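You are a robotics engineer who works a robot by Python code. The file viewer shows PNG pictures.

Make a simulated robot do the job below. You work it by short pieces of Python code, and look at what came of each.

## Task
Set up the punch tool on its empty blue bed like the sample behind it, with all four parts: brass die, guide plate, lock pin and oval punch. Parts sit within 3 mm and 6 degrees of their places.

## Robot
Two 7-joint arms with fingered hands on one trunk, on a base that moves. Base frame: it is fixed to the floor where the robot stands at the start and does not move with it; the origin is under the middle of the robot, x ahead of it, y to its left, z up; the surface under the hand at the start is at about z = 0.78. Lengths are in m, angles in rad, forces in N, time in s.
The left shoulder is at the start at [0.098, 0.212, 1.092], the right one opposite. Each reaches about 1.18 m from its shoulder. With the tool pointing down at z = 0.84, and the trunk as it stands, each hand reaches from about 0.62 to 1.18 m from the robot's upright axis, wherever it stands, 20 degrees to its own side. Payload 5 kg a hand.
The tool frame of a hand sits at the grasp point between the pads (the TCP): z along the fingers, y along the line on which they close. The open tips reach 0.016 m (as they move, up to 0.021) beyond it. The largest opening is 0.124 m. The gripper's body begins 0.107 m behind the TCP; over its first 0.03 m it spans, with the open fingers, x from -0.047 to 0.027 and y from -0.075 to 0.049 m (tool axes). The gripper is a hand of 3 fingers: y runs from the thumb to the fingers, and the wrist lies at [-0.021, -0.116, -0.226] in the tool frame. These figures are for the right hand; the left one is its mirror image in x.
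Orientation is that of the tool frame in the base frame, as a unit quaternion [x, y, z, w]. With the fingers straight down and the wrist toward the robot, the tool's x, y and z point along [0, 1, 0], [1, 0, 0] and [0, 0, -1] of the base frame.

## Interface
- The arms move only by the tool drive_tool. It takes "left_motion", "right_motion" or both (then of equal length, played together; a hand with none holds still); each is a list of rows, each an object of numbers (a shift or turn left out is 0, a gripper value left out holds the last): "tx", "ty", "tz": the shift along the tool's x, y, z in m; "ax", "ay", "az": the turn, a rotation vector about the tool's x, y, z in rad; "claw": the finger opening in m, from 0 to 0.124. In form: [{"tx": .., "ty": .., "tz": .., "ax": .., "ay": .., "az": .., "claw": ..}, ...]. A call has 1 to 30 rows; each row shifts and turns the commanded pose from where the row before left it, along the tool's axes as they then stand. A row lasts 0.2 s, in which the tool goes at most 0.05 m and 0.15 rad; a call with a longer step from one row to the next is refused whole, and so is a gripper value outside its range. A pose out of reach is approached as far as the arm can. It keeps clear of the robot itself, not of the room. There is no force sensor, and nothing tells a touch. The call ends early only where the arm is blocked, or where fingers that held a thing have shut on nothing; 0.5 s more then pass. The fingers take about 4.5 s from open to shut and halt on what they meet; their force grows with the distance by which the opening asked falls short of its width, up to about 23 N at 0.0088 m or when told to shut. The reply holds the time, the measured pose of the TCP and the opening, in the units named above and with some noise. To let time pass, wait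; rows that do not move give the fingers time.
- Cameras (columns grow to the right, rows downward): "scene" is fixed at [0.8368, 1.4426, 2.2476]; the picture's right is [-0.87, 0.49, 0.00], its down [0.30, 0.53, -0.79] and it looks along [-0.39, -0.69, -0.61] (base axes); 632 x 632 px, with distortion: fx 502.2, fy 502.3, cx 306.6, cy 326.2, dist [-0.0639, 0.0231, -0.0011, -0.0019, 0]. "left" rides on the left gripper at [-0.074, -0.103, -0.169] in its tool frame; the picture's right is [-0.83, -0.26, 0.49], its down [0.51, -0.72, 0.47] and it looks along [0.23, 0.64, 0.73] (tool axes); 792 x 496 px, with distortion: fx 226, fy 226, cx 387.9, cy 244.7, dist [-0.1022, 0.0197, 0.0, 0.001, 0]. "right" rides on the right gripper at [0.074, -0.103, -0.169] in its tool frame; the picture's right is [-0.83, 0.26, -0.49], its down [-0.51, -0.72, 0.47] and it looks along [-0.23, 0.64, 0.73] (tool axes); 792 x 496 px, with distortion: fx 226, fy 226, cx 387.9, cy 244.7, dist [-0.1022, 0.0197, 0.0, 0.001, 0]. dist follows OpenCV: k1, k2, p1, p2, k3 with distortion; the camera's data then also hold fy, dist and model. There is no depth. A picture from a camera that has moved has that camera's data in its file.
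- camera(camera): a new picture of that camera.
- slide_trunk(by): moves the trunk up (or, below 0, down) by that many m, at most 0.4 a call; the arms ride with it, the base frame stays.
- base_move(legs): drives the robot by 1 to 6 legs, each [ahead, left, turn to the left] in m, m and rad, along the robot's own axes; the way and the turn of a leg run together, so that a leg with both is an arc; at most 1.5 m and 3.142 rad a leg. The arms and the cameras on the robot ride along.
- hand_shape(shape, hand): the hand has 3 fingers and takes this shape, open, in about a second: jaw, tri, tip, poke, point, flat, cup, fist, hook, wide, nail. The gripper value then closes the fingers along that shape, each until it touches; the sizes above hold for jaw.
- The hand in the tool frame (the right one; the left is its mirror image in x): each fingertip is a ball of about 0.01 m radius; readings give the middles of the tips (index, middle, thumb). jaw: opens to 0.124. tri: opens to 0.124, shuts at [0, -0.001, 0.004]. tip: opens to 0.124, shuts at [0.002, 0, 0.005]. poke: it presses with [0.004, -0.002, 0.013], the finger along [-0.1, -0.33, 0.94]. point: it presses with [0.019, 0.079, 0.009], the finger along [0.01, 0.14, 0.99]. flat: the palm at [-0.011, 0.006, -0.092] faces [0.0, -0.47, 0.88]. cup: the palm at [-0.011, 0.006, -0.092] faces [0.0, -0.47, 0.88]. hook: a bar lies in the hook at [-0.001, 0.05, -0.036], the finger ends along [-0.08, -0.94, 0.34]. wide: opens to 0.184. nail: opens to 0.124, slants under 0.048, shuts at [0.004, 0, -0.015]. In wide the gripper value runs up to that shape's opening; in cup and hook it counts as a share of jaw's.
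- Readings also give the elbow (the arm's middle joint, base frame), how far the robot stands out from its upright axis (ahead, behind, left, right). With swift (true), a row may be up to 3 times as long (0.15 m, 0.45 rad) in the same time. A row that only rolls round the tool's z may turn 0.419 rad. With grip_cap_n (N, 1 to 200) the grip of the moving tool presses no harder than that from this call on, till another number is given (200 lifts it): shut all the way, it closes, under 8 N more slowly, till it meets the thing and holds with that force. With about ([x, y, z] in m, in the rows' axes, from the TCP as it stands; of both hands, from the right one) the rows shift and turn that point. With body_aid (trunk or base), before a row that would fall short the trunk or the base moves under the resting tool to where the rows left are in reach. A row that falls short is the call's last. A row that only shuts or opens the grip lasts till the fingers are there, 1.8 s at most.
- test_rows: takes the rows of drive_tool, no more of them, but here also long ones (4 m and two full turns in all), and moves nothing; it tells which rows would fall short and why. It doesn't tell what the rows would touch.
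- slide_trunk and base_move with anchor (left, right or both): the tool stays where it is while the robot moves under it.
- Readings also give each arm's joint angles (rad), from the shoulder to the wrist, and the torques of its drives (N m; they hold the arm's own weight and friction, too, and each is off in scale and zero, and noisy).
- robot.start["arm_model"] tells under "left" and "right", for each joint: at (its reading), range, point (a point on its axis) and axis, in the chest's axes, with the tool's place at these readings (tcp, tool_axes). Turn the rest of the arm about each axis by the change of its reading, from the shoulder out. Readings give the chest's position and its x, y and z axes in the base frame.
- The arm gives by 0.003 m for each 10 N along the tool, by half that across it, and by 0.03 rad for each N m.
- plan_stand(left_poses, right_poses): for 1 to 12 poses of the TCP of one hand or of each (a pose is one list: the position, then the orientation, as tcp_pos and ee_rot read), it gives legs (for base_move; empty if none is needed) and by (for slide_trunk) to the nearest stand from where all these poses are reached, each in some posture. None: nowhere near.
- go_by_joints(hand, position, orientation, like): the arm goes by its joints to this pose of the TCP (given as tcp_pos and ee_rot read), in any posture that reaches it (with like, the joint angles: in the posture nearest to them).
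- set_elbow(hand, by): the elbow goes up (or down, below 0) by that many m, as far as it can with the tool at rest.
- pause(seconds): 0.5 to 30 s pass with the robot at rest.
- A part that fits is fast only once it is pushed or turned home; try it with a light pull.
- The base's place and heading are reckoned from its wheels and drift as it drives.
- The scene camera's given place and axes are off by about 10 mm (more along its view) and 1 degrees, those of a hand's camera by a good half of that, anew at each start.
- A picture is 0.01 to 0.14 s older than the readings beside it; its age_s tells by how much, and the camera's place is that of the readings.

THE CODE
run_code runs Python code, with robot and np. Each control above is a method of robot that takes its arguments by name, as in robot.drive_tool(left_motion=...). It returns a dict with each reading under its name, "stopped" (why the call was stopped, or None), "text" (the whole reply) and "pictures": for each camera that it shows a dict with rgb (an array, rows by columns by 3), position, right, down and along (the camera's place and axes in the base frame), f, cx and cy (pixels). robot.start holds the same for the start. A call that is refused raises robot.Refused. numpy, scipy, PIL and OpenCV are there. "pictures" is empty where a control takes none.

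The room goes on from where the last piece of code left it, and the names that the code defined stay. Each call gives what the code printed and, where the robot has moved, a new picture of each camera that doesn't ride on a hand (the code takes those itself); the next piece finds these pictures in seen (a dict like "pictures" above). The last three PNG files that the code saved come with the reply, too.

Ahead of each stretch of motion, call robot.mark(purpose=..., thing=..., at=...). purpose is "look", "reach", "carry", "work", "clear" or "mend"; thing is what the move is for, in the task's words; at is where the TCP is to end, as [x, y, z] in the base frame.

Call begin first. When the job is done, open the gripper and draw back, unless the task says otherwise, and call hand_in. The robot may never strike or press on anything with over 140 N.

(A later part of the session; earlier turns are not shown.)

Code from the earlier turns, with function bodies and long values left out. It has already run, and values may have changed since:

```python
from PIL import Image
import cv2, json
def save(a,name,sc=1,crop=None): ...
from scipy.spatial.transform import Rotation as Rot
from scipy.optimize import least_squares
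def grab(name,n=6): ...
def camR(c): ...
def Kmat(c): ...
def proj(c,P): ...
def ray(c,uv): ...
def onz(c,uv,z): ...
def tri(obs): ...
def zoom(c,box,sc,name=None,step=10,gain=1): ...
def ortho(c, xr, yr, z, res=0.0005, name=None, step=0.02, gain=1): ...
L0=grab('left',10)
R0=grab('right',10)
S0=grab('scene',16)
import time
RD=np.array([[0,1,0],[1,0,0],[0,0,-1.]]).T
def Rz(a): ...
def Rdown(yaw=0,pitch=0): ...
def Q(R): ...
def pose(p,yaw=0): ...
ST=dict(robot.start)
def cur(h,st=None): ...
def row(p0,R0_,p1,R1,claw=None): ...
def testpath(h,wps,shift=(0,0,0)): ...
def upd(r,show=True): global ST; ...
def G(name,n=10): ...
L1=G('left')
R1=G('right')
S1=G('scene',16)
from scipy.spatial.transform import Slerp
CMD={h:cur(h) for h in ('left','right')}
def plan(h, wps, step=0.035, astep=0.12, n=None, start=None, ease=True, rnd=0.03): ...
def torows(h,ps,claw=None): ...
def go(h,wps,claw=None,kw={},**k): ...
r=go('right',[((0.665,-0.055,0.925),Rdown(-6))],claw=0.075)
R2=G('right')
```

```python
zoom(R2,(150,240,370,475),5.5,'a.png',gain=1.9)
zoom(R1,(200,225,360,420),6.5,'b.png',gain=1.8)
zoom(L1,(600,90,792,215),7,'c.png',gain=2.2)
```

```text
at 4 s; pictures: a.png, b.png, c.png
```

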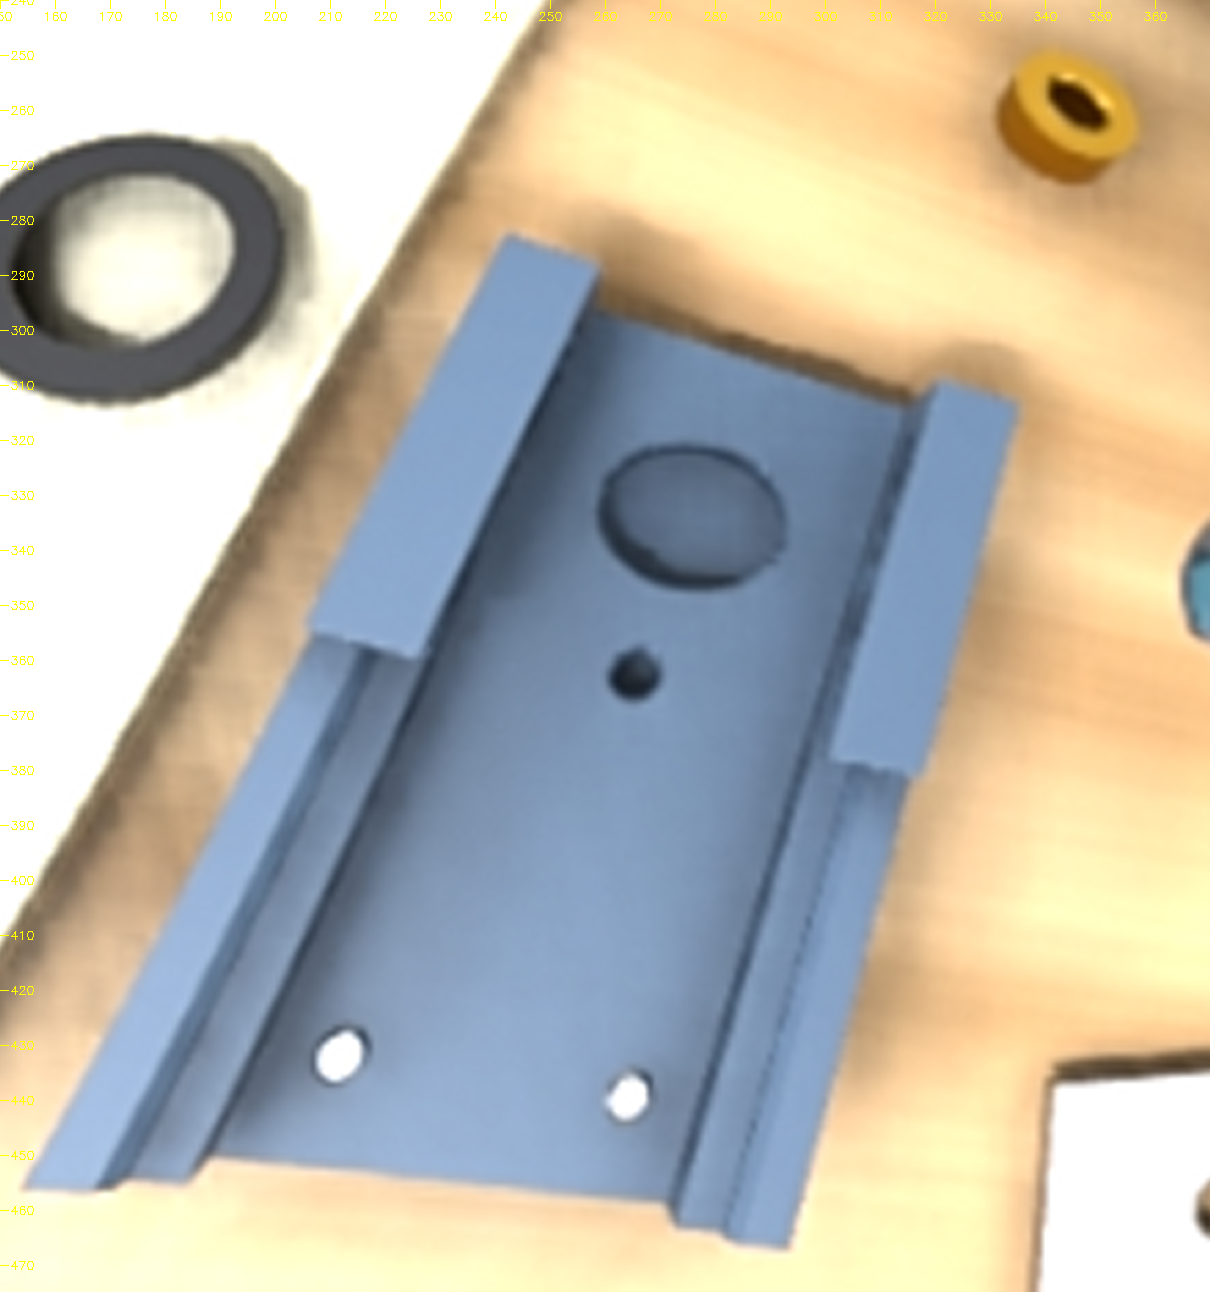

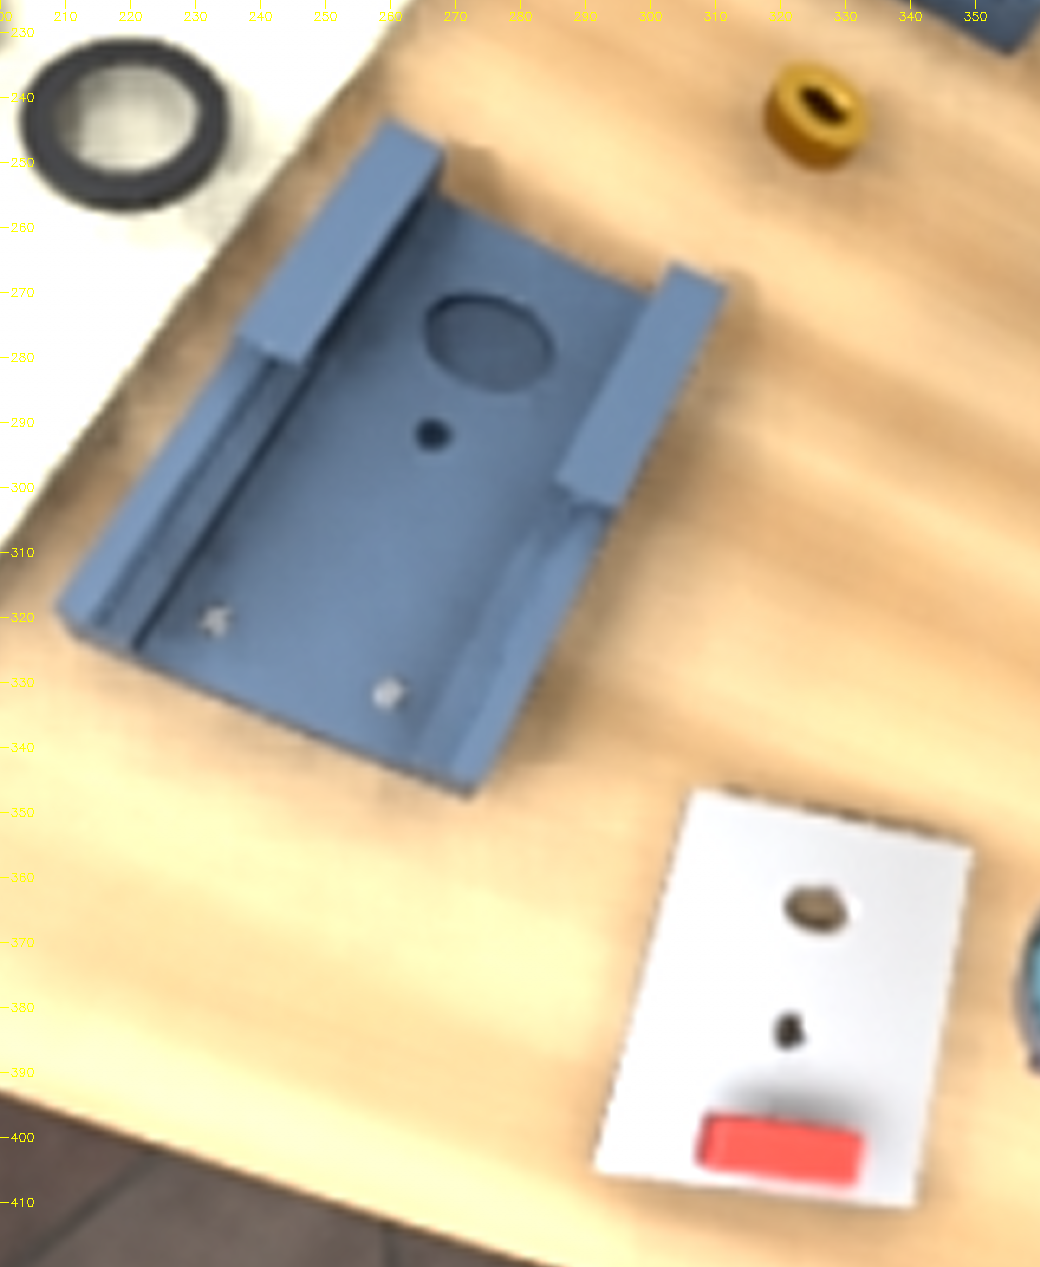

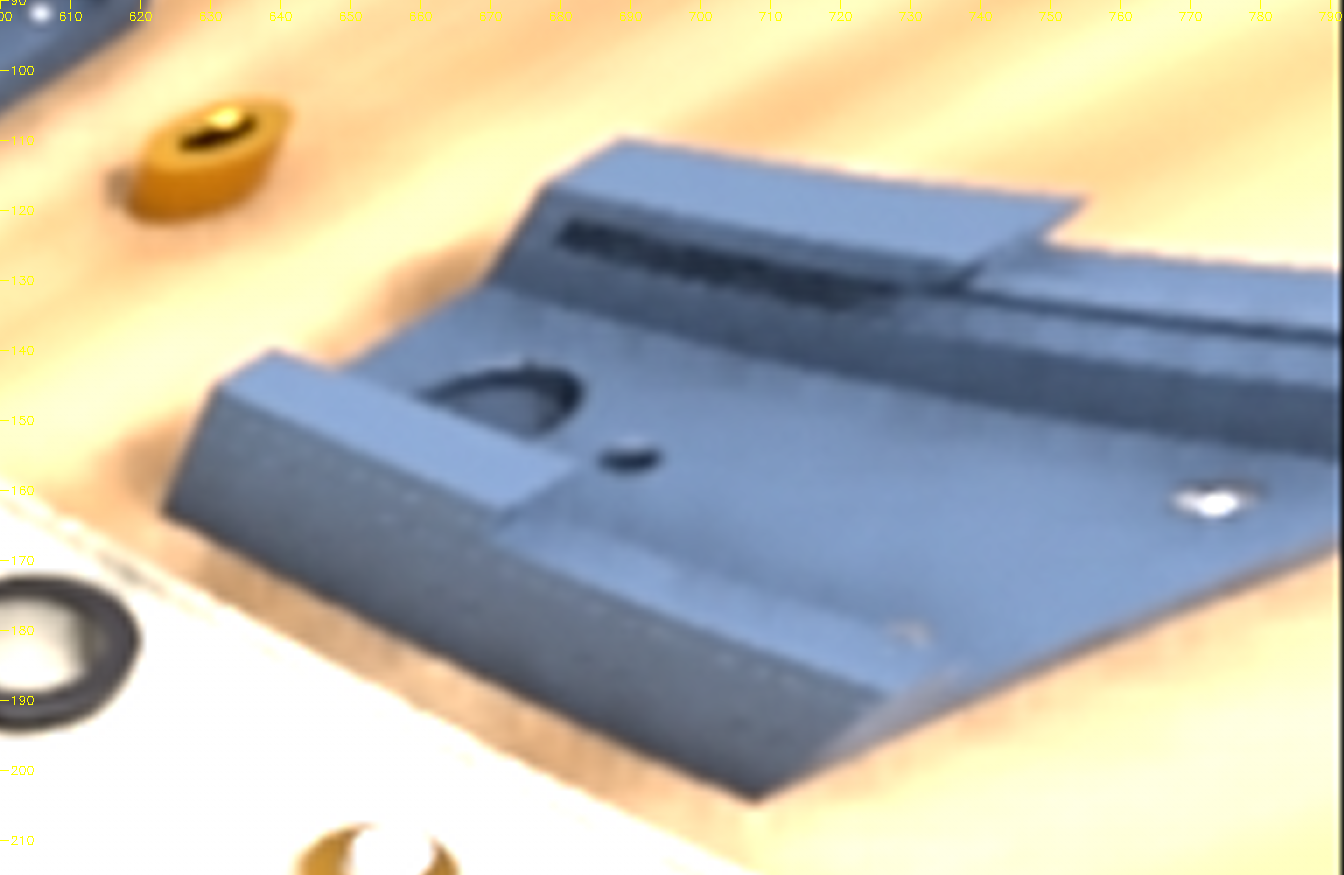

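```python
print(tri([(R1,(326.5,241)),(R2,(346,258.6)),(L1,(631,108.3))]))
r=go('right',[((0.752,-0.028,0.85),Rdown(-18))],claw=0.05)
R3=G('right');save(R3['rgb'],'r.png',2)
zoom(R3,(310,150,470,390),5,'a.png',gain=1.6)
```

```text
(array([ 0.75095295, -0.02542632,  0.80804911]), [array([ 0. , -0.7]), array([ 0.7, -0.9]), array([1., 1.])])
stopped: None t 5.6
left [0.4901 0.5561 1.0903] rot [ 0.    0.   -0.16] w 0.1236 elbow [0.1136, 0.7026, 0.979]
right [ 0.7508 -0.0281  0.8518] rot [  0.24   0.08 -17.66] w 0.0495 elbow [0.3416, -0.3339, 0.9924]
5 rows; err mm [-1.2 -0.1  1.8] deg [0.25 0.04 0.34] tips [[0.0085, 0.0343, 0.0048], [-0.0157, 0.0333, 0.0054], [0.0007, -0.0358, 0.0039]]
at 6 s; pictures: scene, r.png, a.png
```

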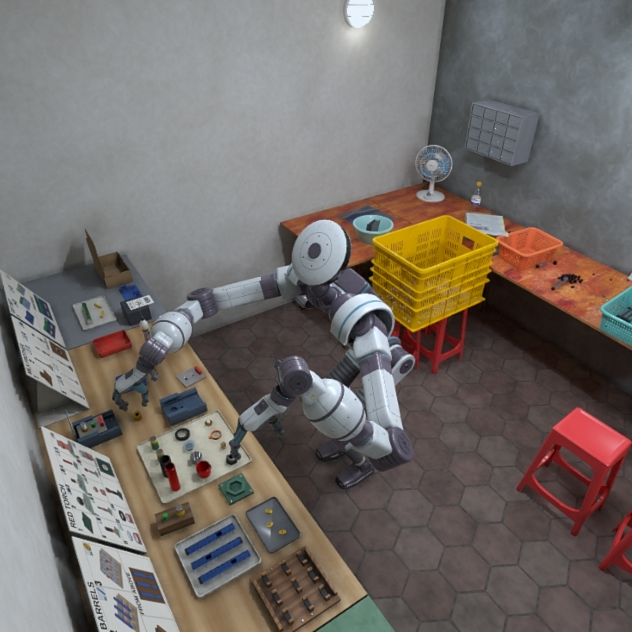

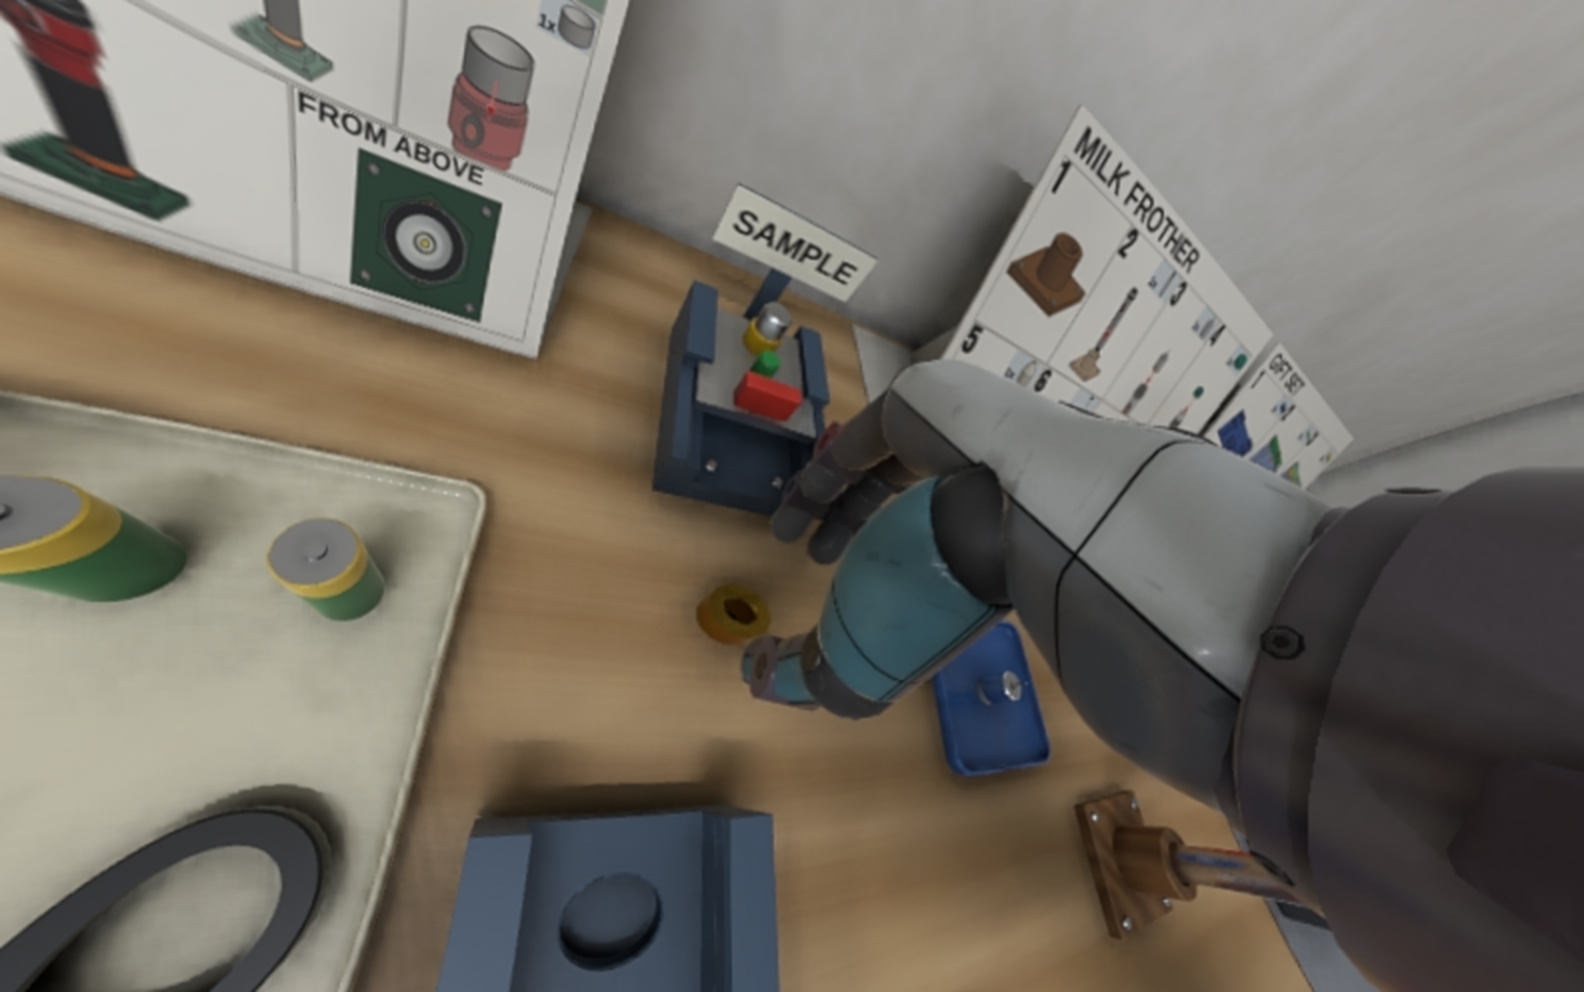

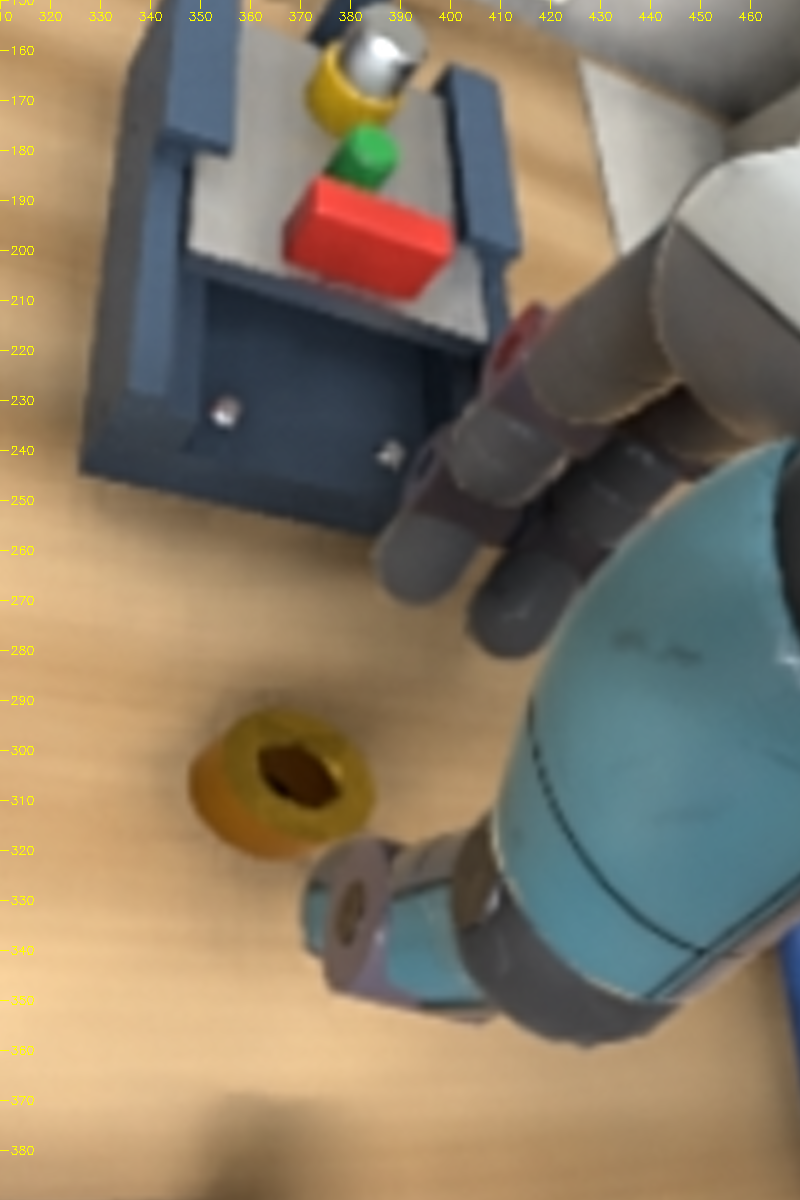

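```python
V=dict(L0=L0,R0=R0,L1=L1,R1=R1,R2=R2,R3=R3,S1=S1)
def undist(c,uv):
    uv=np.asarray(uv,float).reshape(-1,2)
    xd=(uv[:,0]-c['cx'])/c['f'];yd=(uv[:,1]-c['cy'])/c['fy'];k1,k2,p1,p2,k3=c['dist'];x,y=xd.copy(),yd.copy()
    for _ in range(200):
        r2=x*x+y*y;d=1+k1*r2+k2*r2*r2
        x,y=x+0.5*(xd-(x*d+2*p1*x*y+p2*(r2+2*x*x))),y+0.5*(yd-(y*d+p1*(r2+2*y*y)+2*p2*x*y))
    return np.stack([x,y,np.ones_like(x)],1)
def corr(c,e):
    c=dict(c);R=camR(c);c['position']=c['position']+R@e[3:6];R=R@Rot.from_rotvec(e[:3]).as_matrix()
    c['right'],c['down'],c['along']=R.T;return c
def shift0(c,s):
    c=dict(c);M=Rot.from_rotvec([0,0,s[2]]).as_matrix()
    c['position']=M@c['position']+[s[0],s[1],0]
    for k in('right','down','along'):c[k]=M@c[k]
    return c
def handmask(name):
    m=np.ones((496,792),np.uint8)
    poly=np.array([(792,225),(660,240),(590,205),(470,172),(400,205),(378,260),(400,300),(350,335),(350,400),(440,390),(500,320),(610,415),(670,496),(792,496)])
    if name=='left': poly=poly*[-1,1]+[778,0]
    cv2.fillPoly(m,[poly.astype(np.int32)],0);m[:3]=0;m[-3:]=0;m[:,:3]=0;m[:,-3:]=0;return m
# poster planes
pa=tri([(R1,(303,178.5)),(R2,(296.5,167.5)),(R3,(269,179)),(L1,(533.5,124))])[0]
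pb=tri([(R1,(357.5,67.5)),(L1,(484,16))])[0]
pc=tri([(R1,(148,92)),(L1,(409,207))])[0]
pd=tri([(R1,(455,138)),(R2,(508,99)),(R3,(541,52))])[0]
pe=tri([(R1,(391,230)),(L1,(625,64))])[0]
pf=tri([(R2,(614,203)),(R3,(637,167))])[0]
print(pa,pb,pc,pd,pe,pf)
def frame(o,a,b):
    u=a-o;lu=np.linalg.norm(u);u/=lu;v=b-o;v-=u*(v@u);lv=np.linalg.norm(v);return o,u,v/lv,lu,lv
PL=[frame(pa,pb,pc),frame(pd,pe,pf)]+[(np.array([0.42,-0.55,z]),np.array([1.,0,0]),np.array([0,1.,0]),0.68,1.35) for z in (0.787,0.80,0.83)]
def match(views,planes,res=0.001,hw=11,sr=12,thr=0.93):
    tracks=[]
    for o,u,v,lu,lv in planes:
        A,B=np.meshgrid(np.arange(0,lu,res),np.arange(0,lv,res));P=o+A[...,None]*u+B[...,None]*v
        I={};M={};S={}
        for k,c in views.items():
            if c['name']=='scene':continue
            uv=proj(c,P).astype(np.float32);q=(P-c['position'])@camR(c)
            ok=(q[...,2]>0.05)&(np.hypot(q[...,0],q[...,1])<1.9*q[...,2])
            I[k]=cv2.GaussianBlur(cv2.remap(c['rgb'].astype(np.float32),uv[...,0],uv[...,1],cv2.INTER_CUBIC),(0,0),1.2)
            m=cv2.remap(c.get('mask',handmask(c['name'])),uv[...,0],uv[...,1],cv2.INTER_NEAREST)*ok
            M[k]=cv2.erode(m.astype(np.uint8),np.ones((2*hw+9,2*hw+9),np.uint8))
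            J=np.stack([np.gradient(uv,axis=0),np.gradient(uv,axis=1)],-1);S[k]=np.sqrt(np.abs(J[...,0,0]*J[...,1,1]-J[...,0,1]*J[...,1,0]))*M[k]
        ks=list(I);best=np.argmax([S[k] for k in ks],0)
        for i,k in enumerate(ks):
            mm=((best==i)&(M[k]>0)).astype(np.uint8);b=hw+sr+1;mm[:b]=0;mm[-b:]=0;mm[:,:b]=0;mm[:,-b:]=0
            if mm.sum()<50:continue
            g=I[k].mean(2);eig=cv2.cornerMinEigenVal(g,11)
            cs=cv2.goodFeaturesToTrack(g,200,0.01,12,mask=mm,blockSize=11)
            if cs is None:continue
            for x,y in cs[:,0].astype(int):
                if eig[y,x]<12:continue
                T=I[k][y-hw:y+hw+1,x-hw:x+hw+1];tr={k:proj(views[k],o+x*res*u+y*res*v)}
                for k2 in ks:
                    if k2==k or S[k2][y,x]<0.25:continue
                    n=cv2.matchTemplate(I[k2][y-hw-sr:y+hw+sr+1,x-hw-sr:x+hw+sr+1],T,cv2.TM_CCOEFF_NORMED)
                    j,i2=np.unravel_index(n.argmax(),n.shape)
                    if n[j,i2]<thr or min(j,i2)==0 or max(j,i2)==2*sr:continue
                    w=n[j-1:j+2,i2-1:i2+2].astype(float);gr=np.array([w[1,2]-w[1,0],w[2,1]-w[0,1]])/2
                    hxy=(w[2,2]+w[0,0]-w[0,2]-w[2,0])/4
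                    H=np.array([[w[1,2]+w[1,0]-2*w[1,1],hxy],[hxy,w[2,1]+w[0,1]-2*w[1,1]]]);ev=np.linalg.eigvalsh(-H)
                    if ev[0]<0.2*ev[1] or ev[0]<=0:continue
                    d=-np.linalg.solve(H,gr)
                    tr[k2]=proj(views[k2],o+(x+i2-sr+d[0])*res*u+(y+j-sr+d[1])*res*v)
                if len(tr)>=3:tracks.append(tr)
    return tracks
t0=time.time();TR=match(V,PL);print(len(TR),time.time()-t0,{k:sum(k in t for t in TR) for k in V})
MAN={'lLbo':dict(R2=(242.4,282.4),R1=(259.5,242.8),L1=(630.7,145.1),R0=(144.8,310.8)),
'lLbi':dict(R2=(259.3,287.8),R1=(268.6,247.9),L1=(639,139.9),R0=(157.8,317.2)),
'lLfo':dict(R2=(205.8,354.2),R1=(236.3,276.4),L1=(672.9,163.3),R0=(89.2,369.6)),
'lLfi':dict(R2=(225.6,359.5),R1=(245.8,281),L1=(683.6,156.3),R0=(108,373.6)),
'lRbi':dict(R2=(321.1,308.5),R1=(303.5,265),L1=(677.3,116.4),R0=(207.4,337)),
'lRbo':dict(R2=(335.3,313.3),R1=(312,269.3),L1=(688.9,109.6),R0=(219.4,342.4)),
'lRfi':dict(R2=(301.1,377.8),R1=(285.5,298.7),L1=(739.3,127.9),R0=(171.2,392.2)),
'lRfo':dict(R2=(317.5,381.3),R1=(294.9,303),L1=(755.7,118.3),R0=(185.2,396.8)),
'wLfo':dict(R2=(154.4,456),R1=(208.5,318.4),L1=(727.1,189.6)),
'wRfo':dict(R2=(293.6,467.1),R1=(273.5,346.2),R0=(136.4,473.6)),
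'hole':dict(R2=(265.3,362.9),R1=(266.6,291.9),L1=(690.1,155.2),R0=(153.8,376)),
'scrL':dict(R2=(211.8,432),R1=(233.2,320.5),R0=(70.6,440.2)),
'scrR':dict(R2=(264.2,439.3),R1=(259.8,331.6),R0=(125.6,445.4),L1=(773.4,161.7)),
'die':dict(R1=(326.5,241),R2=(346,258.6),L1=(631,108.3),R0=(252.8,293.3),L0=(688,165),R3=(369.8,305))}
TC=np.array([0.074,-0.103,-0.169])
def views_from(x,names):
    out={}
    for i,k in enumerate(names):
        c=V[k];e=x[:6] if c['name']=='right' else x[6:12]
        c=corr(c,e+x[15+6*i:21+6*i])
        if k in('L0','R0'):c=shift0(c,x[12:15])
        out[k]=c
    return out
def BA(tracks,extra=None,x0=None,sp=0.0002,sa=0.0005):
    names=[k for k in V if V[k]['name']!='scene']
    N=len(tracks);obs={k:np.array([i for i,t in enumerate(tracks) if k in t],int) for k in names}
    uv={k:np.array([tracks[i][k] for i in obs[k]],float).reshape(-1,2) for k in names};rs={k:undist(V[k],uv[k]) for k in names}
    sig=np.r_[[0.008]*3,[0.004]*3,[0.008]*3,[0.004]*3,0.005,0.005,0.005,np.tile([sa]*3+[sp]*3,len(names))]
    def solve(vs):
        W={k:np.ones(len(obs[k])) for k in names}
        for it in range(2):
            A=np.zeros((N,3,3));b=np.zeros((N,3))
            for k in names:
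                d=rs[k]@camR(vs[k]).T;d/=np.linalg.norm(d,axis=1)[:,None];M=(np.eye(3)-d[:,:,None]*d[:,None,:])*W[k][:,None,None]
                A[obs[k]]+=M;b[obs[k]]+=M@vs[k]['position']
            P=np.linalg.solve(A,b[...,None])[...,0]
            W={k:1/np.sum((P[obs[k]]-vs[k]['position'])**2,1) for k in names}
        return P
    def f(x):
        vs=views_from(x,names);P=solve(vs)
        r=np.concatenate([(proj(vs[k],P[obs[k]])-uv[k]).ravel() for k in names])/0.3
        r=np.sign(r)*np.sqrt(np.log1p(r*r))
        return np.r_[r,x/sig,extra(vs,P) if extra else []]
    xi=np.zeros(len(sig))
    if x0 is not None: xi[:len(x0)]=x0
    s=least_squares(f,xi,x_scale=sig,max_nfev=40);x=s.x;sd=np.sqrt(np.diag(np.linalg.inv(s.jac.T@s.jac)))
    vs=views_from(x,names);P=solve(vs)
    for nm,sl in(('right',0),('left',6)):print(nm,'deg',np.round(np.degrees(x[sl:sl+3]),2),np.round(np.degrees(sd[sl:sl+3]),2),'mm',np.round(x[sl+3:sl+6]*1e3,1),np.round(sd[sl+3:sl+6]*1e3,1))
    print('stand0',x[12:15])
    for i,k in enumerate(names):
        if len(obs[k]):print(k,len(obs[k]),'med',np.round(np.median(np.linalg.norm(proj(vs[k],P[obs[k]])-uv[k],axis=1)),2),np.round(x[15+6*i:21+6*i]*1e3,2))
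    return x,vs,P
X,VS,P=BA(list(MAN.values())+TR)
for k,p in zip(MAN,P):print(k,np.round(p,4))
```

```text
[0.89346905 0.11318017 0.79131993] [1.03653712 0.12247581 1.05068255] [0.87282427 0.52650561 0.79435453] [ 1.06363594 -0.16385592  1.04606595] [ 0.90694033 -0.16615532  0.79208185] [ 1.07811535 -0.57904883  1.04676985]
code12:46: RuntimeWarning: overflow encountered in multiply
  J=np.stack([np.gradient(uv,axis=0),np.gradient(uv,axis=1)],-1);S[k]=np.sqrt(np.abs(J[...,0,0]*J[...,1,1]-J[...,0,1]*J[...,1,0]))*M[k]
code12:46: RuntimeWarning: invalid value encountered in subtract
  J=np.stack([np.gradient(uv,axis=0),np.gradient(uv,axis=1)],-1);S[k]=np.sqrt(np.abs(J[...,0,0]*J[...,1,1]-J[...,0,1]*J[...,1,0]))*M[k]
code12:46: RuntimeWarning: invalid value encountered in multiply
  J=np.stack([np.gradient(uv,axis=0),np.gradient(uv,axis=1)],-1);S[k]=np.sqrt(np.abs(J[...,0,0]*J[...,1,1]-J[...,0,1]*J[...,1,0]))*M[k]
187 6.779730796813965 {'L0': 119, 'R0': 135, 'L1': 105, 'R1': 175, 'R2': 125, 'R3': 63, 'S1': 0}
right deg [-0.4  -0.19  0.2 ] [0.1  0.09 0.19] mm [-2.1 -1.7  3.4] [2.2 2.2 2.4]
left deg [-1.16 -0.01 -0.19] [0.11 0.13 0.18] mm [ 0.2 -2.3 -2.7] [2.7 2.5 2.9]
stand0 [-0.00389617  0.0025483  -0.00036983]
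L0 120 med 0.06 [ 0.76 -0.55 -0.98 -0.22 -0.27 -0.05]
R0 148 med 0.1 [-0.26 -0.45  0.01 -0.06  0.2  -0.09]
L1 117 med 0.08 [-0.84  0.55  0.97  0.22  0.26  0.05]
R1 189 med 0.09 [ 0.1   0.49  0.4  -0.04 -0.18  0.17]
R2 139 med 0.12 [ 0.89  0.08 -0.42  0.23 -0.17 -0.3 ]
R3 64 med 0.13 [-0.75 -0.13  0.02 -0.14  0.15  0.24]
lLbo [0.6549 0.0804 0.8274]
lLbi [0.6558 0.062  0.8267]
lLfo [0.5803 0.0765 0.827 ]
lLfi [0.5812 0.0588 0.8276]
lRbi [ 0.6594 -0.01    0.8266]
lRbo [ 0.6599 -0.0283  0.8266]
lRfi [ 0.5846 -0.0138  0.8274]
lRfo [ 0.5855 -0.0314  0.8279]
wLfo [0.506  0.0734 0.8165]
wRfo [ 0.5103 -0.0356  0.8149]
hole [0.5903 0.0233 0.7974]
scrL [0.5218 0.0438 0.7979]
scrR [ 0.524  -0.0036  0.7973]
die [ 0.7532 -0.0241  0.799 ]
at 6 s; pictures: none, as the robot has not moved
```

```python
import warnings;warnings.filterwarnings('ignore')
def tcp_of(c):
    return cur(c['name'],c['st'])
def overlay(c,box,sc,curves,name,gain=1.6,step=10):
    o=zoom(c,box,sc,gain=gain,step=step)
    cols=[(255,0,0),(0,255,0),(0,255,255),(255,0,255),(255,255,255)]
    for i,cv in enumerate(curves):
        col=cols[0]
        if isinstance(cv,tuple):cv,col=cv[0],cols[cv[1]]
        uv=(proj(c,np.atleast_2d(cv))-box[:2])*sc
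        for p in uv:
            if np.all(np.abs(p)<5000):cv2.circle(o,(int(round(p[0]*8)),int(round(p[1]*8))),9,col,-1,cv2.LINE_AA,3)
    if name:Image.fromarray(o).save(name)
    return o
def ball(c,p,r=0.01,n=36):
    d=p-c['position'];d/=np.linalg.norm(d);a=np.cross(d,[0,0,1]);a/=np.linalg.norm(a);b=np.cross(d,a);t=np.linspace(0,2*np.pi,n,endpoint=False)
    return p+r*(np.cos(t)[:,None]*a+np.sin(t)[:,None]*b)
def tipsw(st,h):
    p,R=cur(h,st);return p+np.array(st[h+'_fingertips'])@R.T
ims=[]
for k in('R1','R2','R3'):
    c=VS[k];T=tipsw(c['st'],'right')
    ims.append(overlay(c,(360,210,440,300),7,[ball(c,t) for t in T]+[(T,1)],None,gain=2))
    p,R=tcp_of(c);print(R.T@(V[k]['position']-p),np.round(R.T@camR(V[k]),4).T.tolist())
Image.fromarray(np.hstack(ims)).save('a.png')
Image.fromarray(np.hstack([ortho(VS[k],(0.72,0.785),(-0.055,0.005),0.799,0.00015,None,0.01,g) for k,g in(('R0',1.3),('R1',1.3),('R2',1.3),('R3',2.2))])).save('b.png')
Image.fromarray(np.hstack([ortho(VS[k],(0.575,0.66),(-0.005,0.055),0.797,0.00015,None,0.01,2.3) for k in('R0','R1','R2','R3')])).save('c.png')
```

```text
[ 0.0739089  -0.10300949 -0.1701    ] [[-0.8296, 0.2628, -0.4927], [-0.508, -0.7213, 0.4708], [-0.2317, 0.6408, 0.7319]]
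[ 0.07509369 -0.10290914 -0.16969433] [[-0.8293, 0.2623, -0.4935], [-0.5082, -0.7212, 0.4707], [-0.2324, 0.6412, 0.7314]]
[ 0.07626913 -0.10343728 -0.17038644] [[-0.8308, 0.2607, -0.4918], [-0.5056, -0.723, 0.4708], [-0.2328, 0.6398, 0.7324]]
at 6 s; pictures: a.png, b.png, c.png
```

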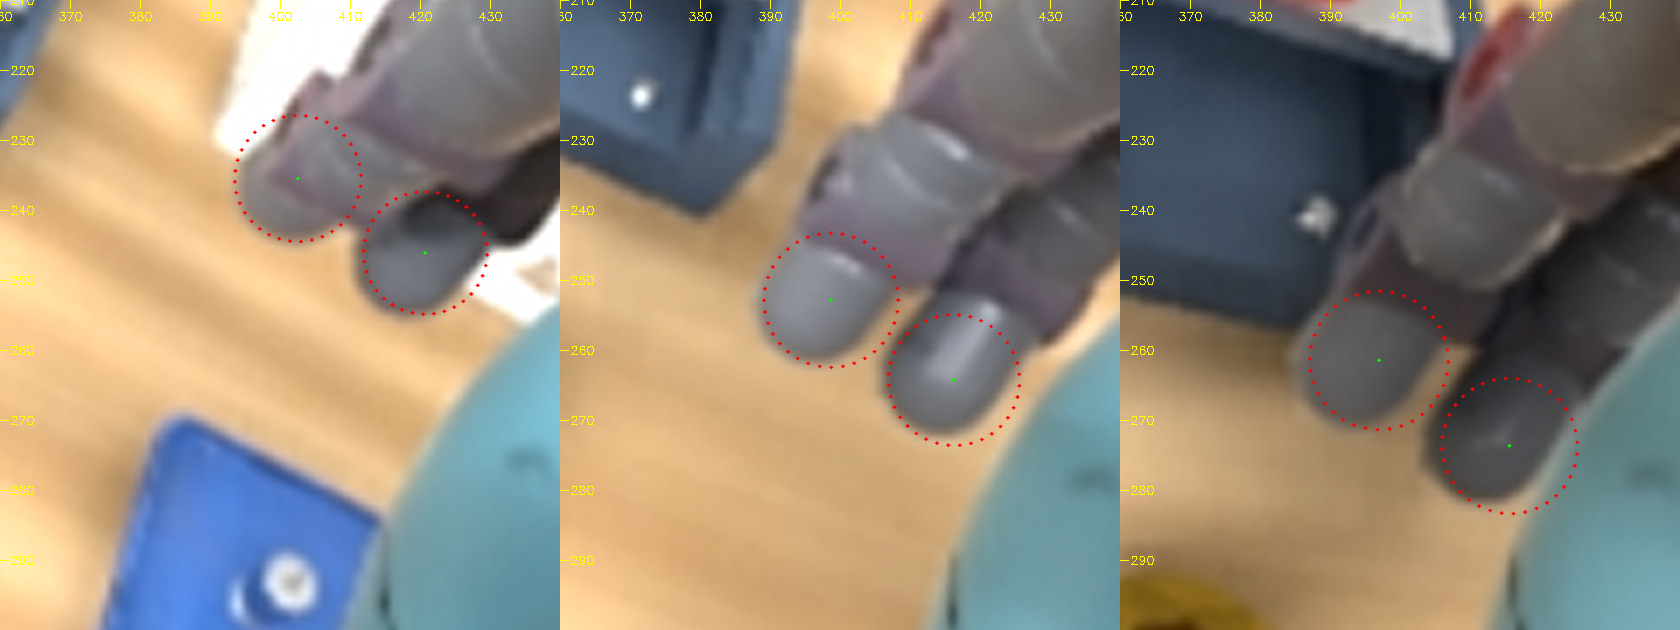

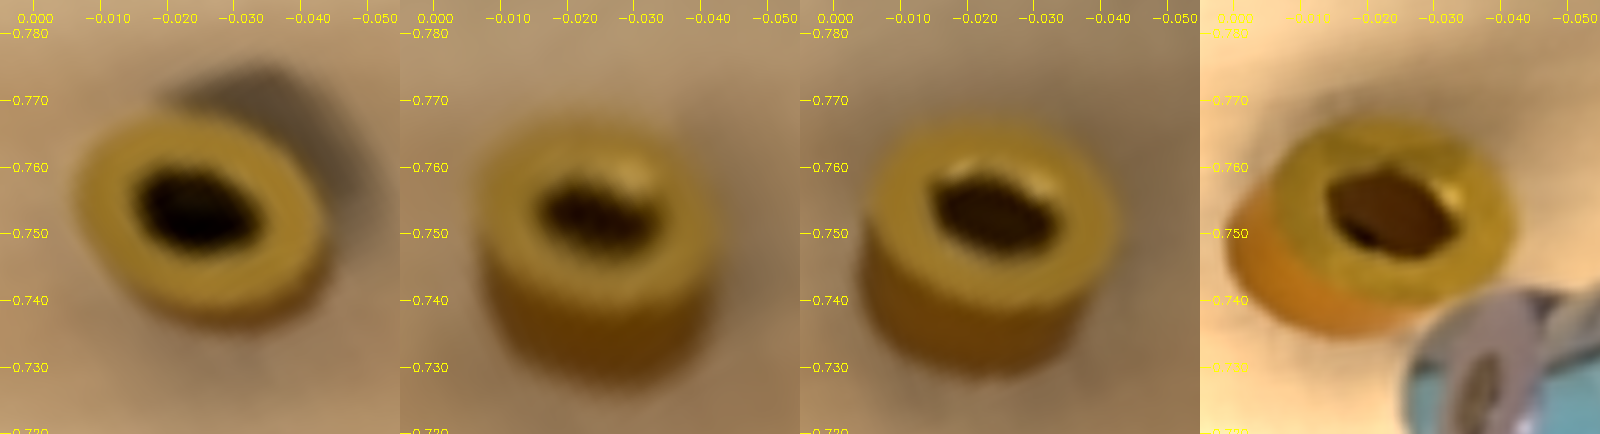

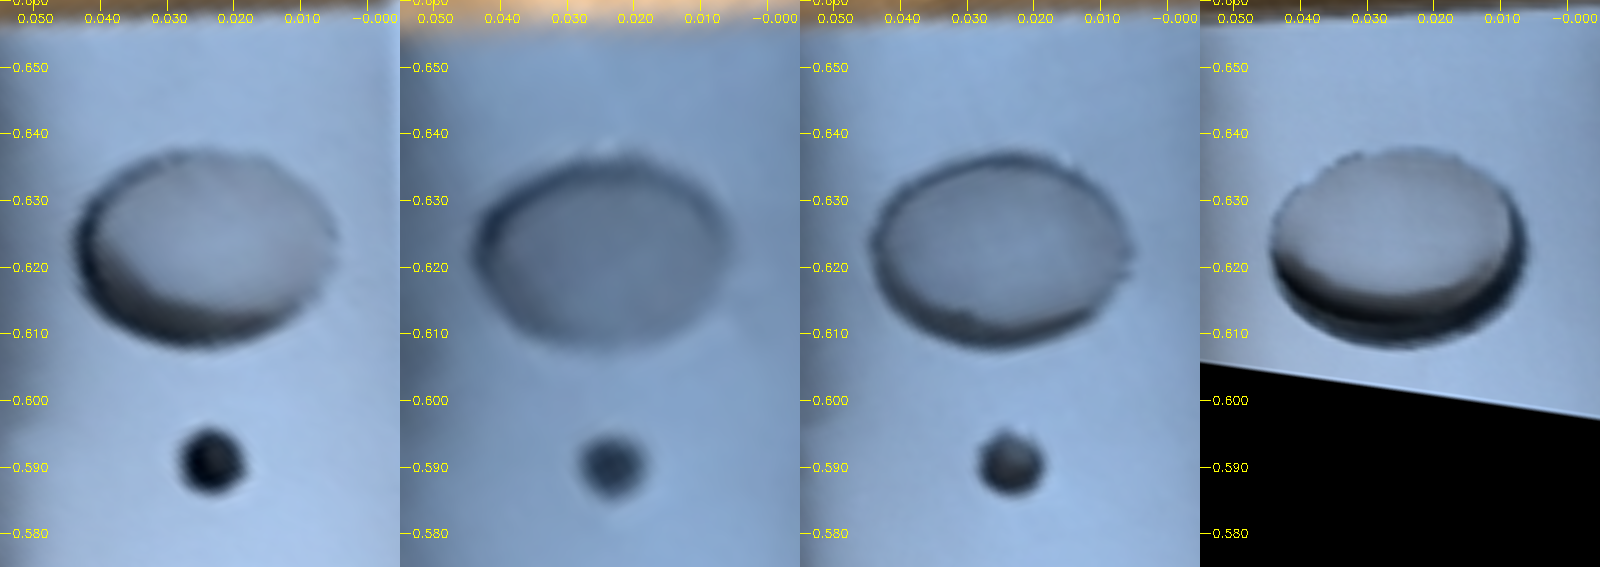

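```python
L3=G('left')
for k,c in dict(L0=L0,L1=L1,L3=L3,R0=R0,R1=R1,R2=R2,R3=R3).items():
    p,R=tcp_of(c);print(k,p,np.round(c['position'],4),np.round(R.T@(c['position']-p),4),np.round(c['right'],4),np.round(Rot.from_matrix(R.T@camR(c)).as_rotvec(degrees=True),2))
r=robot.camera(camera='right');print(r.keys(),r['pictures']['right']['position'])
for box in[(380,20,540,200),(540,100,760,300),(330,400,700,490)]:
    a=L1['rgb'][box[1]:box[3],box[0]:box[2]].mean(2).astype(np.float32);b=L3['rgb'][box[1]:box[3],box[0]:box[2]].mean(2).astype(np.float32)
    w=cv2.findTransformECC(a,b,np.eye(2,3,dtype=np.float32),cv2.MOTION_TRANSLATION)[1][:,2]
    uv=((box[0]+box[2])/2,(box[1]+box[3])/2);print(w,proj(L3,onz(L1,uv,0.8 if box[1]<300 else 0))-uv)
```

```text
L0 [0.6724 0.4867 1.0902] [0.5673 0.4131 1.2598] [-0.0736 -0.1051 -0.1696] [-0.262  -0.8303 -0.492 ] [ -31.77  -48.82 -144.18]
L1 [0.49   0.5565 1.0904] [0.3886 0.4824 1.2607] [-0.0744 -0.1012 -0.1703] [-0.2627 -0.8302 -0.4916] [ -31.78  -48.9  -144.26]
L3 [0.4901 0.5561 1.0903] [0.3853 0.4826 1.2602] [-0.0738 -0.1046 -0.1699] [-0.2616 -0.8294 -0.4936] [ -31.99  -48.83 -144.27]
R0 [ 0.7376 -0.1709  1.0768] [ 0.6352 -0.0955  1.2471] [ 0.0754 -0.1024 -0.1703] [ 0.2617 -0.8293  0.4938] [-31.92  48.8  144.13]
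R1 [ 0.5558 -0.1015  1.0763] [ 0.453  -0.0273  1.2464] [ 0.0739 -0.103  -0.1701] [ 0.2604 -0.8304  0.4927] [-31.8   48.8  144.11]
R2 [ 0.6637 -0.0544  0.9261] [0.5699 0.0308 1.0963] [ 0.0751 -0.1029 -0.1697] [ 0.1731 -0.8541  0.4905] [-31.87  48.82 144.09]
R3 [ 0.7508 -0.0281  0.8518] [0.6755 0.0752 1.0227] [ 0.0763 -0.1034 -0.1704] [-0.0032 -0.8728  0.4879] [-31.82  48.76 144.29]
dict_keys(['stopped', 'text', 'taken', 'pictures']) [0.6755 0.0752 1.0227]
[0.02315053 0.09798797] [ 0.091577   -0.98519469]
[-0.23751512 -0.14118162] [-0.39902351 -1.88494809]
[ 0.04164254 -0.3155819 ] [ 0.19110043 -1.29738318]
at 6 s; pictures: none, as the robot has not moved
```

```python
HE={'right':(np.array([0.074,-0.103,-0.1695]),Rot.from_rotvec([-31.85,48.8,144.15],degrees=True).as_matrix()),
    'left':(np.array([-0.074,-0.103,-0.1695]),Rot.from_rotvec([-31.85,-48.85,-144.22],degrees=True).as_matrix())}
def fromtcp(c):
    if c['name']=='scene':return c
    c=dict(c);p,R=tcp_of(c);t,M=HE[c['name']];c['position']=p+R@t;c['right'],c['down'],c['along']=(R@M).T;return c
V={k:fromtcp(c) for k,c in V.items()}
X,VS,P=BA(list(MAN.values())+TR,sp=0.0002,sa=0.0007)
for k,p in zip(MAN,P):print(k,np.round(p,4))
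ims=[]
for k in('R1','R2','R3'):
    c=VS[k];T=tipsw(c['st'],'right')
    ims.append(overlay(c,(360,210,440,300),7,[ball(c,t) for t in T]+[(T,1)],None,gain=2))
Image.fromarray(np.hstack(ims)).save('a.png')
```

```text
right deg [-0.57  0.07  0.3 ] [0.1  0.1  0.19] mm [-2.8 -0.7  1.7] [2.2 2.2 2.4]
left deg [-1.06  0.15 -0.13] [0.12 0.13 0.19] mm [ 1.8 -2.4 -2.9] [2.7 2.5 2.9]
stand0 [-0.00546493  0.00297459 -0.0002233 ]
L0 120 med 0.06 [ 0.01  0.55  0.27 -0.06  0.09 -0.22]
R0 148 med 0.1 [ 0.26  0.87  0.58  0.08 -0.11  0.13]
L1 117 med 0.07 [-0.15 -0.53 -0.29  0.06 -0.09  0.22]
R1 189 med 0.08 [ 0.2  -0.56 -0.32 -0.12  0.03 -0.1 ]
R2 139 med 0.13 [ 0.94  0.08 -1.51  0.15  0.02 -0.16]
R3 64 med 0.14 [-1.48 -0.38  1.29 -0.11  0.06  0.13]
lLbo [0.6527 0.0788 0.8272]
lLbi [0.6535 0.0604 0.8266]
lLfo [0.5781 0.0752 0.8269]
lLfi [0.5789 0.0575 0.8275]
lRbi [ 0.6568 -0.0116  0.8267]
lRbo [ 0.6571 -0.0299  0.8268]
lRfi [ 0.582  -0.0151  0.8275]
lRfo [ 0.5828 -0.0326  0.8281]
wLfo [0.5038 0.0724 0.8165]
wRfo [ 0.5077 -0.0365  0.8155]
hole [0.5878 0.022  0.7974]
scrL [0.5196 0.0428 0.7982]
scrR [ 0.5215 -0.0046  0.7974]
die [ 0.7507 -0.0262  0.7989]
at 6 s; pictures: a.png
```

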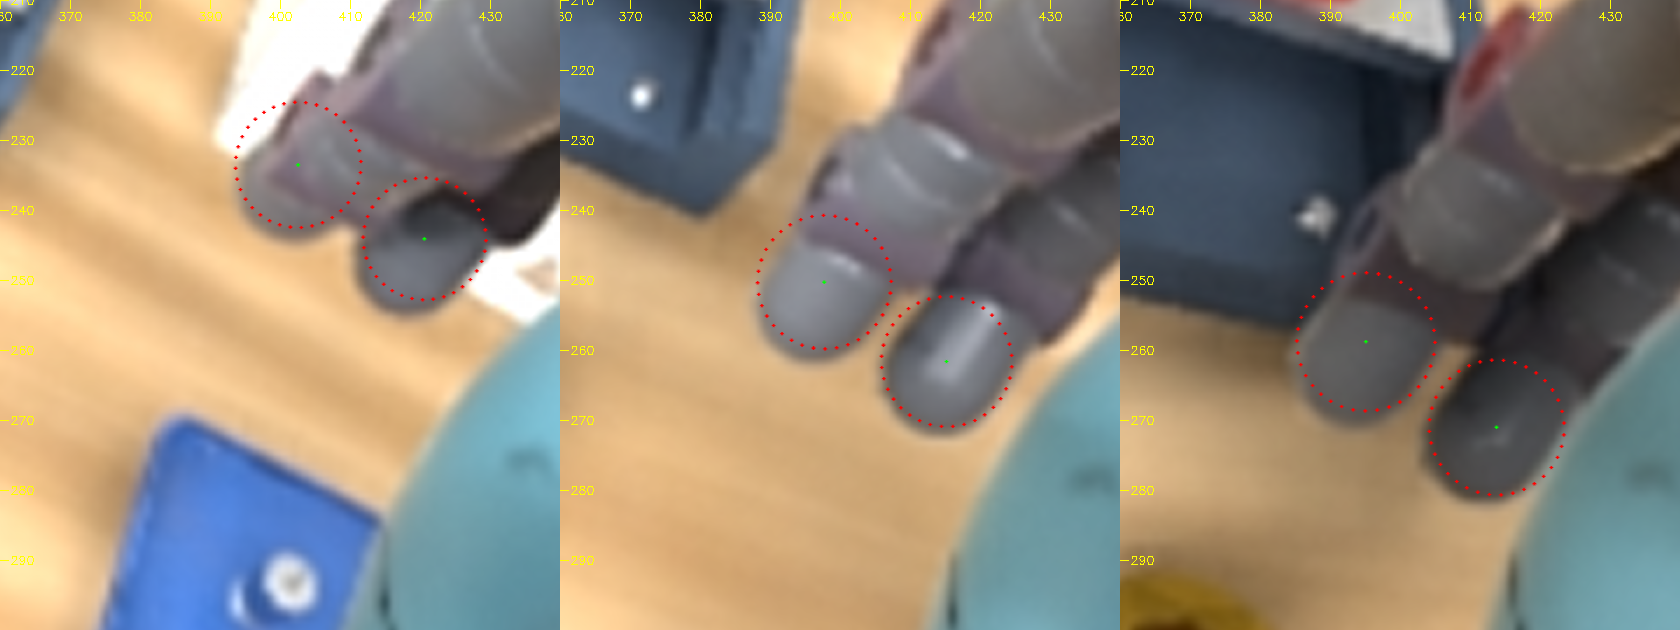

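```python
TIPS={'R3':[(393.3,262.0),(412.0,273.3)],'R2':[(396.2,253.5),(413.8,263.7)],'R1':[(401.6,236.2),(418.4,247.5)]}
def extra(vs,P):
    r=[]
    for k,uv in TIPS.items():
        c=vs[k];p,R=tcp_of(c);T=tipsw(c['st'],c['name'])[:2]+R[:,2]*0.0012
        r+=list(((proj(c,T)-uv)/1.2).ravel())
    r+=list((P[:8,2]-P[:8,2].mean())/0.0007)
    return r
X,VS,P=BA(list(MAN.values())+TR,extra,X,sp=0.0002,sa=0.0008)
for k,p in zip(MAN,P):print(k,np.round(p,4))
from scipy.ndimage import map_coordinates,gaussian_filter1d
def edge_find(c,uv,nrm,rng=2.0,wcol=None,sign=0):
    s=np.arange(-rng-1,rng+1.01,0.1);pts=uv[:,None,:]+nrm[:,None,:]*s[None,:,None]
    im=c['rgb'].astype(np.float32)
    v=cv2.remap(im,pts[...,0].astype(np.float32),pts[...,1].astype(np.float32),cv2.INTER_CUBIC)
    g=gaussian_filter1d(v,4,axis=1,order=1)*10
    if wcol is not None:
        g=g@np.array(wcol,float);g=np.abs(g) if sign==0 else g*sign
    else:g=np.linalg.norm(g,axis=2)
    g=g[:,10:-10];s=s[10:-10];i=g.argmax(1);st=g.max(1);ok=(i>0)&(i<len(s)-1)
    ok&=(uv[:,0]>4)&(uv[:,1]>4)&(uv[:,0]<im.shape[1]-5)&(uv[:,1]<im.shape[0]-5)
    return uv+nrm*s[i][:,None],st*ok
def fitedges(model,x0,sig,rngs=(2.5,1.5,1.0),thr=3,verbose=True):
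    # model(x)-> list of (cam, pts Nx3 [,wcol])
    x0=np.array(x0,float);x=x0.copy();sig=np.array(sig,float)
    for rng in rngs:
        D=[]
        for m in model(x):
            c,Pp=m[:2];uv=proj(c,Pp);t=np.gradient(uv,axis=0);t/=np.linalg.norm(t,axis=1)[:,None];n=t[:,::-1]*[1,-1]
            e,st=edge_find(c,uv,n,rng,*m[2:]);ok=st>thr
            if 'mask' in c: ok&=cv2.remap(c['mask'],uv[None,:,0].astype(np.float32),uv[None,:,1].astype(np.float32),cv2.INTER_NEAREST)[0]>0
            D.append((e,n,ok))
        def res(x):return np.concatenate([(np.sum((proj(m[0],m[1])-e)*n,1))[ok] for m,(e,n,ok) in zip(model(x),D)])
        def f(x):
            r=res(x)/0.35;return np.r_[np.sign(r)*np.sqrt(np.log1p(r*r)),(x-x0)/sig]
        s=least_squares(f,x,x_scale=sig);x=s.x
    sd=np.sqrt(np.diag(np.linalg.inv(s.jac.T@s.jac)))
    if verbose:print('n',len(res(x)),'of',sum(len(d[2]) for d in D),'med',np.round(np.median(np.abs(res(x))),2),'\n x',np.round(x,4).tolist(),'\n sd',np.round(sd,4).tolist())
    return x
def ell(cx,cy,z,a,b,yaw,t0=0,t1=360,n=48):
    t=np.radians(np.linspace(t0,t1,n));return np.array([cx,cy,z])+np.stack([b*np.cos(t),a*np.sin(t),0*t],1)@Rz(yaw).T
def facing(c,cx,cy,yaw=0): return np.degrees(np.arctan2(c['position'][1]-cy,c['position'][0]-cx))-yaw
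def diem(x):
    out=[]
    for k in('R0','R1','R2','R3'):
        c=VS[k];f=facing(c,0.751,-0.026,-14)
        out.append((c,ell(*x[:6],*((-110,170) if k=='R3' else (0,360)))))
        out.append((c,ell(x[0],x[1],x[6],*x[3:6],f-65,f+(35 if k=='R3' else 65),20)))
    return out
p=P[13];xd=fitedges(diem,[p[0],p[1],0.799,0.0185,0.014,-14,0.779],[.003,.003,.003,.002,.002,10,.003])
def pocm(x):
    return [(VS[k],ell(*x[:6])) for k in('R0','R1','R2','R3')]+[(VS[k],ell(x[6],x[7],x[2],x[8],x[8],0,n=20)) for k in('R0','R1','R2')]
p=P[10];xp=fitedges(pocm,[p[0]+0.0322,p[1]+0.0012,0.797,0.0197,0.015,2.5,p[0],p[1],0.0048],[.003,.003,.003,.002,.002,10,.003,.003,.002],rngs=(1.5,1,1))
Image.fromarray(np.hstack([overlay(VS['R3'],(340,280,400,330),12,[m[1] for m in diem(xd)[6:]],None,2),overlay(VS['R2'],(315,235,375,285),12,[m[1] for m in diem(xd)[4:6]],None)])).save('a.png')
Image.fromarray(np.hstack([overlay(VS['R3'],(265,425,345,495),9,[pocm(xp)[0][1]],None,2),overlay(VS['R2'],(235,305,315,375),9,[pocm(xp)[0][1],pocm(xp)[4][1]],None,2)])).save('b.png')
```

```text
right deg [-0.58  0.13  0.34] [0.1  0.08 0.16] mm [-2.2 -3.3  0.1] [0.6 0.7 2.1]
left deg [-0.97  0.17 -0.1 ] [0.11 0.12 0.16] mm [-0.6 -3.9 -3.3] [2.  1.6 2.4]
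stand0 [-5.57791801e-03  2.64515006e-03  2.10924573e-05]
L0 120 med 0.06 [ 0.17  0.57  0.29 -0.08  0.07 -0.23]
R0 148 med 0.1 [ 0.28  1.03  0.65  0.08 -0.1   0.12]
L1 117 med 0.07 [-0.34 -0.54 -0.31  0.08 -0.08  0.22]
R1 189 med 0.08 [ 0.15 -0.59 -0.43 -0.12  0.02 -0.08]
R2 139 med 0.12 [ 1.04  0.14 -1.57  0.16  0.03 -0.11]
R3 64 med 0.13 [-1.58 -0.56  1.41 -0.12  0.03  0.08]
lLbo [0.654  0.0795 0.8299]
lLbi [0.6548 0.0612 0.8293]
lLfo [0.5795 0.0761 0.8295]
lLfi [0.5802 0.0584 0.8301]
lRbi [ 0.658  -0.0109  0.8294]
lRbo [ 0.6584 -0.0291  0.8294]
lRfi [ 0.5832 -0.0142  0.8301]
lRfo [ 0.584  -0.0317  0.8307]
wLfo [0.5051 0.0734 0.819 ]
wRfo [ 0.5089 -0.0355  0.8181]
hole [0.5891 0.0228 0.8   ]
scrL [0.5209 0.0437 0.8008]
scrR [ 0.5227 -0.0037  0.8   ]
die [ 0.7519 -0.0256  0.8017]
n 266 of 272 med 0.11 
 x [0.7522, -0.0258, 0.801, 0.0188, 0.0139, -14.8317, 0.7807] 
 sd [0.0001, 0.0001, 0.0002, 0.0001, 0.0001, 0.6821, 0.0003]
n 250 of 252 med 0.19 
 x [0.6214, 0.0242, 0.7981, 0.0196, 0.0151, 2.6935, 0.5894, 0.0229, 0.0046] 
 sd [0.0, 0.0001, 0.0002, 0.0001, 0.0001, 0.6293, 0.0001, 0.0001, 0.0001]
at 6 s; pictures: a.png, b.png
```

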